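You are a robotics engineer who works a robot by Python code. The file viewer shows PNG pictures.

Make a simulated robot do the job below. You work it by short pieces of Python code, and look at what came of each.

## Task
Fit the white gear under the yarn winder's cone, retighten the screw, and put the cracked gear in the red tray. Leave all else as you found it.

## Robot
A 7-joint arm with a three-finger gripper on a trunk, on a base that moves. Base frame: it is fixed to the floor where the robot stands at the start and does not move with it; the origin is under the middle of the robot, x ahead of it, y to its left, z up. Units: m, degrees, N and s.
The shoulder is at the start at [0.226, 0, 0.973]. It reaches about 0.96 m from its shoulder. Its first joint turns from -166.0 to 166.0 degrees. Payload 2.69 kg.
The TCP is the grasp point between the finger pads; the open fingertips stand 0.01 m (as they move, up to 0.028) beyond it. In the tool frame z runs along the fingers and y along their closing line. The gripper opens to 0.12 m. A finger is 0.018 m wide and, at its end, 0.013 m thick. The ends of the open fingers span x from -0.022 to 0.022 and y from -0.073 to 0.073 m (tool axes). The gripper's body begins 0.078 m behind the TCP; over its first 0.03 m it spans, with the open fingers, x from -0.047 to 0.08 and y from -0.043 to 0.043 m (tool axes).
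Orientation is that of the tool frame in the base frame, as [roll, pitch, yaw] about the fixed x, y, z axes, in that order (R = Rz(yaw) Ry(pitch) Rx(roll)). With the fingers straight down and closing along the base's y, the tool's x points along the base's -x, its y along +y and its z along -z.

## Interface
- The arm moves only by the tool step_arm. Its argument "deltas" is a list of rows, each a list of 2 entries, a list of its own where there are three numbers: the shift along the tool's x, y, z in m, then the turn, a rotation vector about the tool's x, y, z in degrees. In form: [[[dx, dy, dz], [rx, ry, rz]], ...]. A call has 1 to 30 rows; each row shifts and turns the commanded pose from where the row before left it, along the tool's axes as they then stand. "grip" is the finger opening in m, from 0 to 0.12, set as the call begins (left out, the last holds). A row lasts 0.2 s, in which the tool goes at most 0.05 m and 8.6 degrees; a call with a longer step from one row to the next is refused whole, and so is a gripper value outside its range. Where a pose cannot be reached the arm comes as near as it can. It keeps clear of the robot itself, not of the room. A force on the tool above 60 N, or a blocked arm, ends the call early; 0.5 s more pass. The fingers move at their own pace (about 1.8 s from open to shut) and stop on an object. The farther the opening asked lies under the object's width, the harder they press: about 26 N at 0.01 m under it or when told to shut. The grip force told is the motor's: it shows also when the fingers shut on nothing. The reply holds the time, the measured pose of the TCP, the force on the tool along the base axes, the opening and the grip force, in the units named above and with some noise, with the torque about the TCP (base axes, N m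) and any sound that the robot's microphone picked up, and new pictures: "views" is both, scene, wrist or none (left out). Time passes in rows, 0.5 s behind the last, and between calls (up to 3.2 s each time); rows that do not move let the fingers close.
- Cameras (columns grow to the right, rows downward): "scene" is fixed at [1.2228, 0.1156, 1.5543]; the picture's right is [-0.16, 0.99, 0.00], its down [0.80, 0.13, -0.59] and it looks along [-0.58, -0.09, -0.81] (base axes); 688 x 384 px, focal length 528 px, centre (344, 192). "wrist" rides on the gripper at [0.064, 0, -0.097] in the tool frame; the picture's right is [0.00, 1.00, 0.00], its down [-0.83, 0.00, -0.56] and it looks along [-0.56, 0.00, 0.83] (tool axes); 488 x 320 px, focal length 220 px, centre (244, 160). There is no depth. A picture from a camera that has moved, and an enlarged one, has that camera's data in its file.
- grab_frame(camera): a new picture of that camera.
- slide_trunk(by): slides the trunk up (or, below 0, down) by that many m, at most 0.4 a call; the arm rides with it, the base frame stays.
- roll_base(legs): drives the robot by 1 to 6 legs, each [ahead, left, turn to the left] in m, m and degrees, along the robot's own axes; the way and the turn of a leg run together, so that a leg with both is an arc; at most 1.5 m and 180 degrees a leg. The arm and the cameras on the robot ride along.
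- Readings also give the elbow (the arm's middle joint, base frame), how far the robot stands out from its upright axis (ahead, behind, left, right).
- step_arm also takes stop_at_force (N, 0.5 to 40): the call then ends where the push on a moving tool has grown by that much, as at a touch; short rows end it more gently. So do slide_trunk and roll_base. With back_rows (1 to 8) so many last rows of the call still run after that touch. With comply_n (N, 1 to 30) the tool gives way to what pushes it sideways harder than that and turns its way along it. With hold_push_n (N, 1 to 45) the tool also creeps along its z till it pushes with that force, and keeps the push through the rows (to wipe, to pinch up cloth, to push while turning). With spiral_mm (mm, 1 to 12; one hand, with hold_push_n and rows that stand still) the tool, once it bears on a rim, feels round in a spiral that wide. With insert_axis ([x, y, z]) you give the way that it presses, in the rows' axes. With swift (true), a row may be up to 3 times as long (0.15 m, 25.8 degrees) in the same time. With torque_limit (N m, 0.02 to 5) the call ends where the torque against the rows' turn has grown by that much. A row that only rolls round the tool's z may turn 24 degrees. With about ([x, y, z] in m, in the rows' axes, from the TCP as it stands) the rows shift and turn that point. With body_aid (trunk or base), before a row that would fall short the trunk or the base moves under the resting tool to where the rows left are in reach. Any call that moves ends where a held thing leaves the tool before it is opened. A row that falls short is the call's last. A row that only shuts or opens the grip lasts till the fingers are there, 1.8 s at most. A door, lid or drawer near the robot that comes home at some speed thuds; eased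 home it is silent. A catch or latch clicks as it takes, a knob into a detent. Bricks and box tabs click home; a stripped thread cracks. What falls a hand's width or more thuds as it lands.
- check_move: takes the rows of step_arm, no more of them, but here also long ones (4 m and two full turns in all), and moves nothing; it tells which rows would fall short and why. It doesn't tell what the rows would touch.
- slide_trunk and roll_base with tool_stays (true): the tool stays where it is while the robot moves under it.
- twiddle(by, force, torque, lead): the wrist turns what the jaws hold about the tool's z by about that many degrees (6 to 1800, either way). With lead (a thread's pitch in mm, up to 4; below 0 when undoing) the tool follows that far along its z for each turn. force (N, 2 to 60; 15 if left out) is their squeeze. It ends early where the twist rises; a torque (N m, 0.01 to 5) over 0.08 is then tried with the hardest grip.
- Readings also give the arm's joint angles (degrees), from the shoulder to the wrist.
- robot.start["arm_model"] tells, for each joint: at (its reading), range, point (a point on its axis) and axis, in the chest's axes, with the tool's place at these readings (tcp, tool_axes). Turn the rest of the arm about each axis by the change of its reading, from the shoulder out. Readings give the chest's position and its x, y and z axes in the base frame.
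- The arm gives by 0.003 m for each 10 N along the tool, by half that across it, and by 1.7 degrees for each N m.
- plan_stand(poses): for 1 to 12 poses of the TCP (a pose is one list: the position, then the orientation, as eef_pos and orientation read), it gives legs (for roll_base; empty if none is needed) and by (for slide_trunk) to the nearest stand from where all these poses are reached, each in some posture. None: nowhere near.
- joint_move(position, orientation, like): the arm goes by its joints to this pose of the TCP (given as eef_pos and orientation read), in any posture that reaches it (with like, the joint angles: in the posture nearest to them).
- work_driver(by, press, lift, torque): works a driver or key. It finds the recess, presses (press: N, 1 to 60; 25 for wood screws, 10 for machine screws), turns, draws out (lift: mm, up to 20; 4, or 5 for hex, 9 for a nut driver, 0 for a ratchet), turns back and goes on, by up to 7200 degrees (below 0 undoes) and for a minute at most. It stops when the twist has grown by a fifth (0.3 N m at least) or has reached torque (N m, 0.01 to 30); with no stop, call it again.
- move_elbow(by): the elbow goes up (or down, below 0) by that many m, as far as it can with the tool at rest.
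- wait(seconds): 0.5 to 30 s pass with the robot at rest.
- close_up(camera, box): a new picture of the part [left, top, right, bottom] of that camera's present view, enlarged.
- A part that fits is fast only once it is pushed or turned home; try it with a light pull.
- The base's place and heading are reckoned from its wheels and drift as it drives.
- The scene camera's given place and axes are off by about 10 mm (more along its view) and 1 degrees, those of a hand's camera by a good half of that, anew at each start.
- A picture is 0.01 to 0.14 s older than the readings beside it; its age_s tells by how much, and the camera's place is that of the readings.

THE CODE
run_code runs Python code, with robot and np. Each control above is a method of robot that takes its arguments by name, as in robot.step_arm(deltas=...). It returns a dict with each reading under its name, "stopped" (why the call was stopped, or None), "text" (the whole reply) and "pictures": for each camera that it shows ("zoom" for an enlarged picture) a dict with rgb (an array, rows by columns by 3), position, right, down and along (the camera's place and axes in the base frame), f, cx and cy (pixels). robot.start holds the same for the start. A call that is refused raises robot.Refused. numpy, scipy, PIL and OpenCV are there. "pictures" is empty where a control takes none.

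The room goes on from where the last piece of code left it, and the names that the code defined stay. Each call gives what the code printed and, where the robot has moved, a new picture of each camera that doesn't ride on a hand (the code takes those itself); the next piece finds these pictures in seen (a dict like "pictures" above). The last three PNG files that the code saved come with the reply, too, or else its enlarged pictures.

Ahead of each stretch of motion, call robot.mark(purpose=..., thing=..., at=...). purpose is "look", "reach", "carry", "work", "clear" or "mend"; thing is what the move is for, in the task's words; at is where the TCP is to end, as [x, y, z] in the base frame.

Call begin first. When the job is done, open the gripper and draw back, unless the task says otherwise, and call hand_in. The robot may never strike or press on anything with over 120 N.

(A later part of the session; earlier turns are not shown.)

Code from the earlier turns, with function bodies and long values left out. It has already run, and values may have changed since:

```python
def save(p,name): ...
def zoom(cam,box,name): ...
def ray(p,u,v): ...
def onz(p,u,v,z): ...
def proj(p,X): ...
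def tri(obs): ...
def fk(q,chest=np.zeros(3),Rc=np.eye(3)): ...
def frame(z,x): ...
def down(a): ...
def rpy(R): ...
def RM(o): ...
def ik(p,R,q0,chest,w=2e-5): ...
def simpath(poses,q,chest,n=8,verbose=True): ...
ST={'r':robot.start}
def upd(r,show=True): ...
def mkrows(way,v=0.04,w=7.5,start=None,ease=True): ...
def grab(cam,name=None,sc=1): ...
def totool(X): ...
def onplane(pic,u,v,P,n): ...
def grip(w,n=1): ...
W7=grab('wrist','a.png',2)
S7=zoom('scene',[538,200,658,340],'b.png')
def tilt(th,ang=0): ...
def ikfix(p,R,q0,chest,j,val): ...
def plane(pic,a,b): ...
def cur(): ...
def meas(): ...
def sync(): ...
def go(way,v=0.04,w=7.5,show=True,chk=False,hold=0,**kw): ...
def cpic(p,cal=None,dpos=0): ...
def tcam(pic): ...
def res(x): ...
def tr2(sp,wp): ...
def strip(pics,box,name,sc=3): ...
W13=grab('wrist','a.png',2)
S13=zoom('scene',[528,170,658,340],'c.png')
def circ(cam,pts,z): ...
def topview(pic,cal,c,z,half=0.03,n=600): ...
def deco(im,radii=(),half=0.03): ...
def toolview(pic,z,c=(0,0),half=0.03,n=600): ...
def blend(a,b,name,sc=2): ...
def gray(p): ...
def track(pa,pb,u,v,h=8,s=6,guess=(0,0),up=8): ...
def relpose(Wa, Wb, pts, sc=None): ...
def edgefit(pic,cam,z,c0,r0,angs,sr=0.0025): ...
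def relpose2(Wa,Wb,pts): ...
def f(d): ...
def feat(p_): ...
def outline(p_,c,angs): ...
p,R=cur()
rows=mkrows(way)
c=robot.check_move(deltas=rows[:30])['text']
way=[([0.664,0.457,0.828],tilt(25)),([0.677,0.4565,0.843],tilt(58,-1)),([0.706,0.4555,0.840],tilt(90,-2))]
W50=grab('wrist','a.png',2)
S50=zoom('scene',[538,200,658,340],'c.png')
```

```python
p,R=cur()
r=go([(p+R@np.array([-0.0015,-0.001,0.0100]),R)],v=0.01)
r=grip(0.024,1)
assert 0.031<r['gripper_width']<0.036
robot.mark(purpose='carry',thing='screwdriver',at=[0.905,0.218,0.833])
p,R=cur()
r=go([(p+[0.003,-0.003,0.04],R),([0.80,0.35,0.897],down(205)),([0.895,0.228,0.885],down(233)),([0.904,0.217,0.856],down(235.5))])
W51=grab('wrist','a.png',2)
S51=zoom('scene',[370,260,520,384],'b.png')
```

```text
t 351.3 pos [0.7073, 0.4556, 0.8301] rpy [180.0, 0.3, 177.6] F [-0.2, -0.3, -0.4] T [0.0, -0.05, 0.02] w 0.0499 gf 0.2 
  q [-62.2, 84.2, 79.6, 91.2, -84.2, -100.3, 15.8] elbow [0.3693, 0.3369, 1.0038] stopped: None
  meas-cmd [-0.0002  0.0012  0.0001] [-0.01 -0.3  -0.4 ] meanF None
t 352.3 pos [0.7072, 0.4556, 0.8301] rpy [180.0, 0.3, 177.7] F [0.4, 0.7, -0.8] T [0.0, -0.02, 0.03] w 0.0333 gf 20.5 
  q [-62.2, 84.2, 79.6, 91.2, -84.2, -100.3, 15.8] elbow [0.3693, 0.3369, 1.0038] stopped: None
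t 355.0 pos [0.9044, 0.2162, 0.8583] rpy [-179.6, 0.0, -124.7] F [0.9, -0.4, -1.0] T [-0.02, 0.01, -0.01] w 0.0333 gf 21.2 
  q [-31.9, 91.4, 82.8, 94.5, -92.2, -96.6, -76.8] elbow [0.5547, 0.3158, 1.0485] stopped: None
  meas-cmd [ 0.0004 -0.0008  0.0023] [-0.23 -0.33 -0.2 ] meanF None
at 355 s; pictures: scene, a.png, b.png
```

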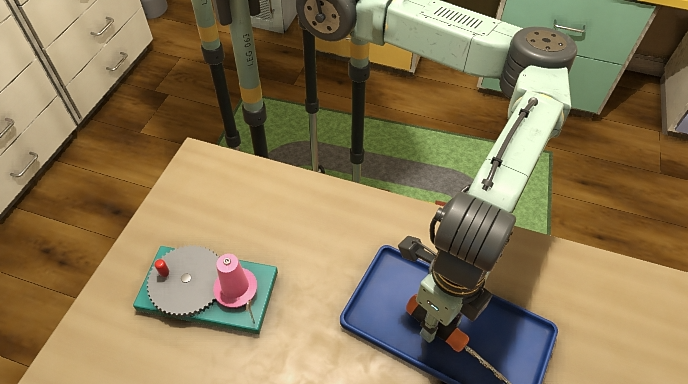

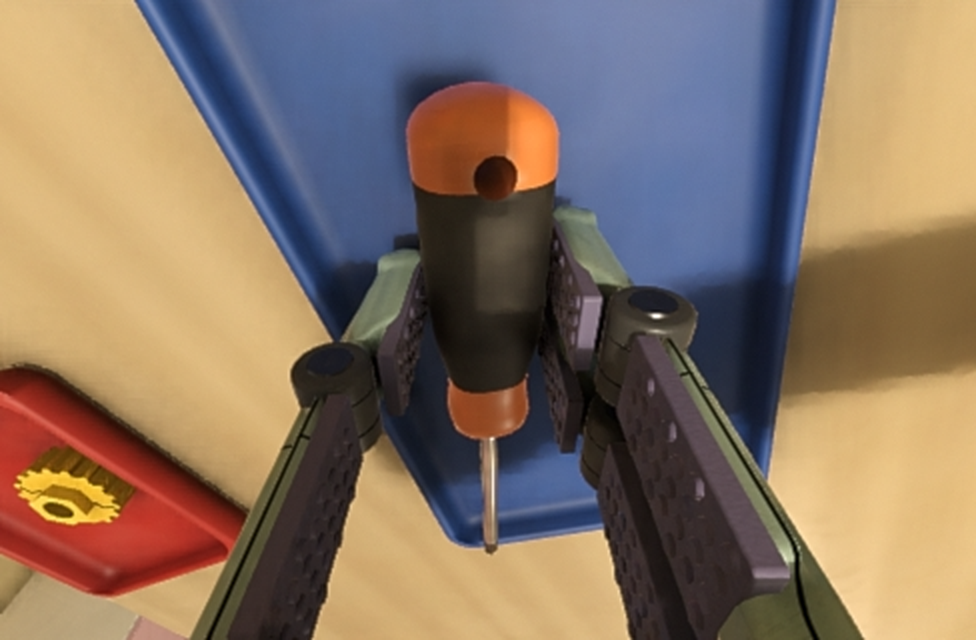

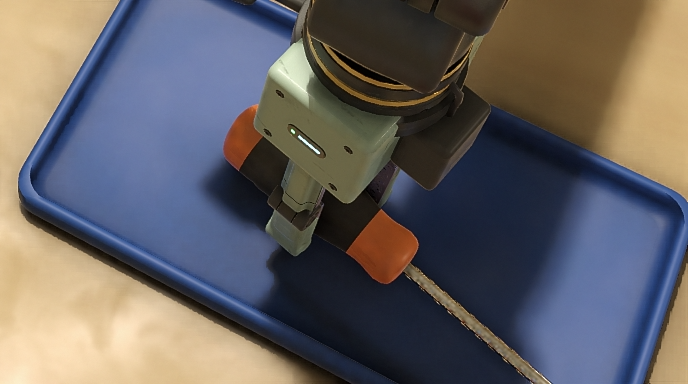

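```python
p,R=cur()
r=go([([p[0],p[1],0.827],R)],v=0.005,stop_at_force=2.5)
robot.mark(purpose='clear',thing='screwdriver',at=[0.76,0.22,1.03])
r=grip(0.055,1)
p,R=cur()
r=go([(p+[0,0,0.06],R),([0.76,0.22,1.03],down(215))])
WF=grab('wrist','a.png',2)
SF=zoom('scene',[330,234,570,384],'b.png')
SG=zoom('scene',[120,225,300,345],'c.png')
```

```text
t 356.9 pos [0.9061, 0.2175, 0.8361] rpy [-179.9, 0.3, -124.7] F [0.5, -0.3, 0.6] T [-0.02, 0.04, 0.02] w 0.0333 gf 20.7 
  q [-31.9, 90.5, 85.0, 94.7, -90.7, -94.8, -76.7] elbow [0.5578, 0.314, 1.0409] stopped: stopped in row 7: the force on the tool changed by as much as was asked; the commanded pose now lies on the row's line, as far along as the tool got
t 357.7 pos [0.9061, 0.2175, 0.8361] rpy [-179.9, 0.2, -124.7] F [0.2, -0.1, 0.1] T [0.02, -0.02, -0.03] w 0.0551 gf 0.1 
  q [-31.9, 90.5, 85.0, 94.7, -90.7, -94.8, -76.7] elbow [0.5578, 0.314, 1.0409] stopped: None
t 359.9 pos [0.759, 0.2182, 1.0288] rpy [-179.7, -0.2, -144.8] F [0.3, -0.4, 0.1] T [0.0, -0.01, -0.01] w 0.0551 gf 0.0 
  q [-52.4, 106.8, 65.8, 109.4, -115.2, -105.8, -58.1] elbow [0.4308, 0.3245, 1.1516] stopped: None
  meas-cmd [-0.001  -0.0018 -0.0012] [-0.36 -0.01  0.2 ] meanF None
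at 360 s; pictures: scene, a.png, b.png, c.png
```

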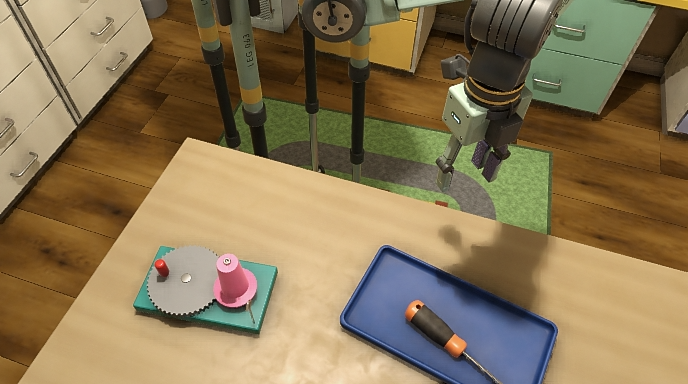

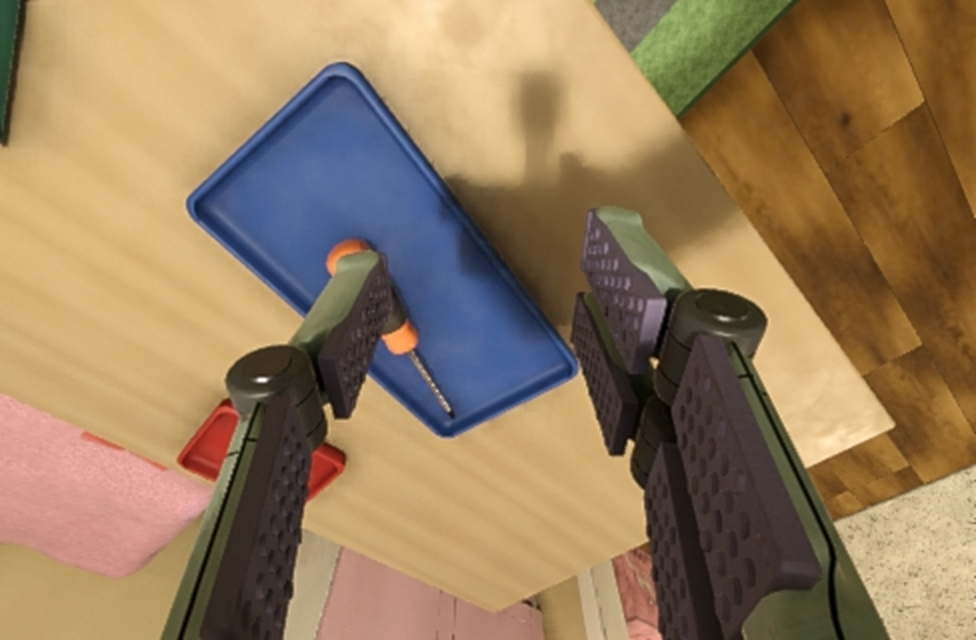

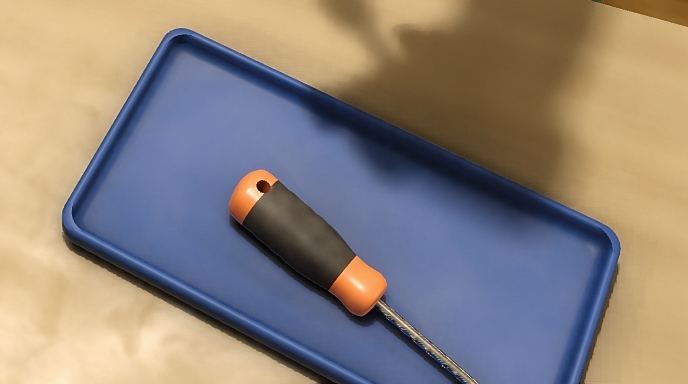

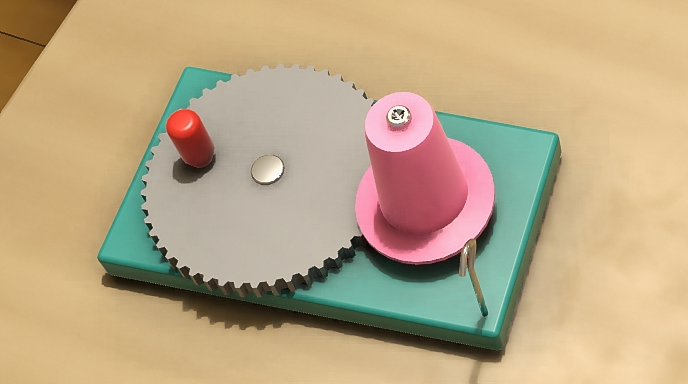

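```python
robot.mark(purpose='clear',thing='screwdriver',at=[0.76,0.22,1.03])
r=grip(0.12,1)
WF=grab('wrist','a.png',2)
```

```text
t 361.0 pos [0.759, 0.2181, 1.0287] rpy [-179.7, -0.3, -144.8] F [0.2, -0.2, 1.3] T [0.03, -0.02, 0.0] w 0.12 gf 0.0 
  q [-52.3, 106.8, 65.8, 109.4, -115.2, -105.9, -58.1] elbow [0.4308, 0.3245, 1.1516] stopped: None
at 361 s; pictures: scene, a.png
```

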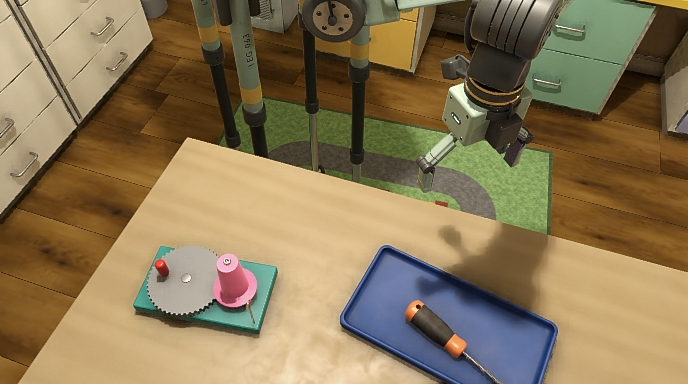

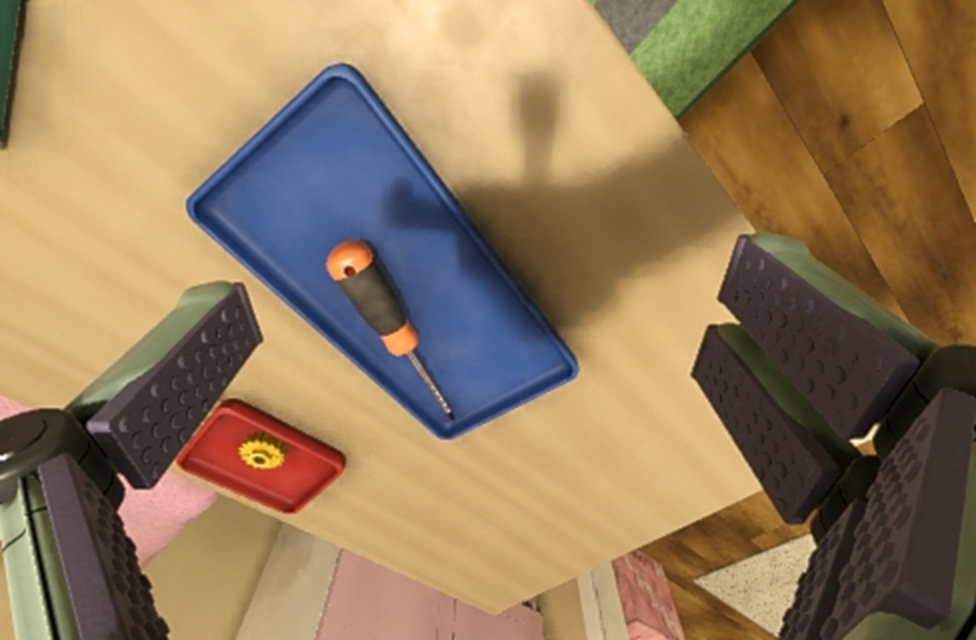

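Request:
hand_in()

```text
Handed in.
```

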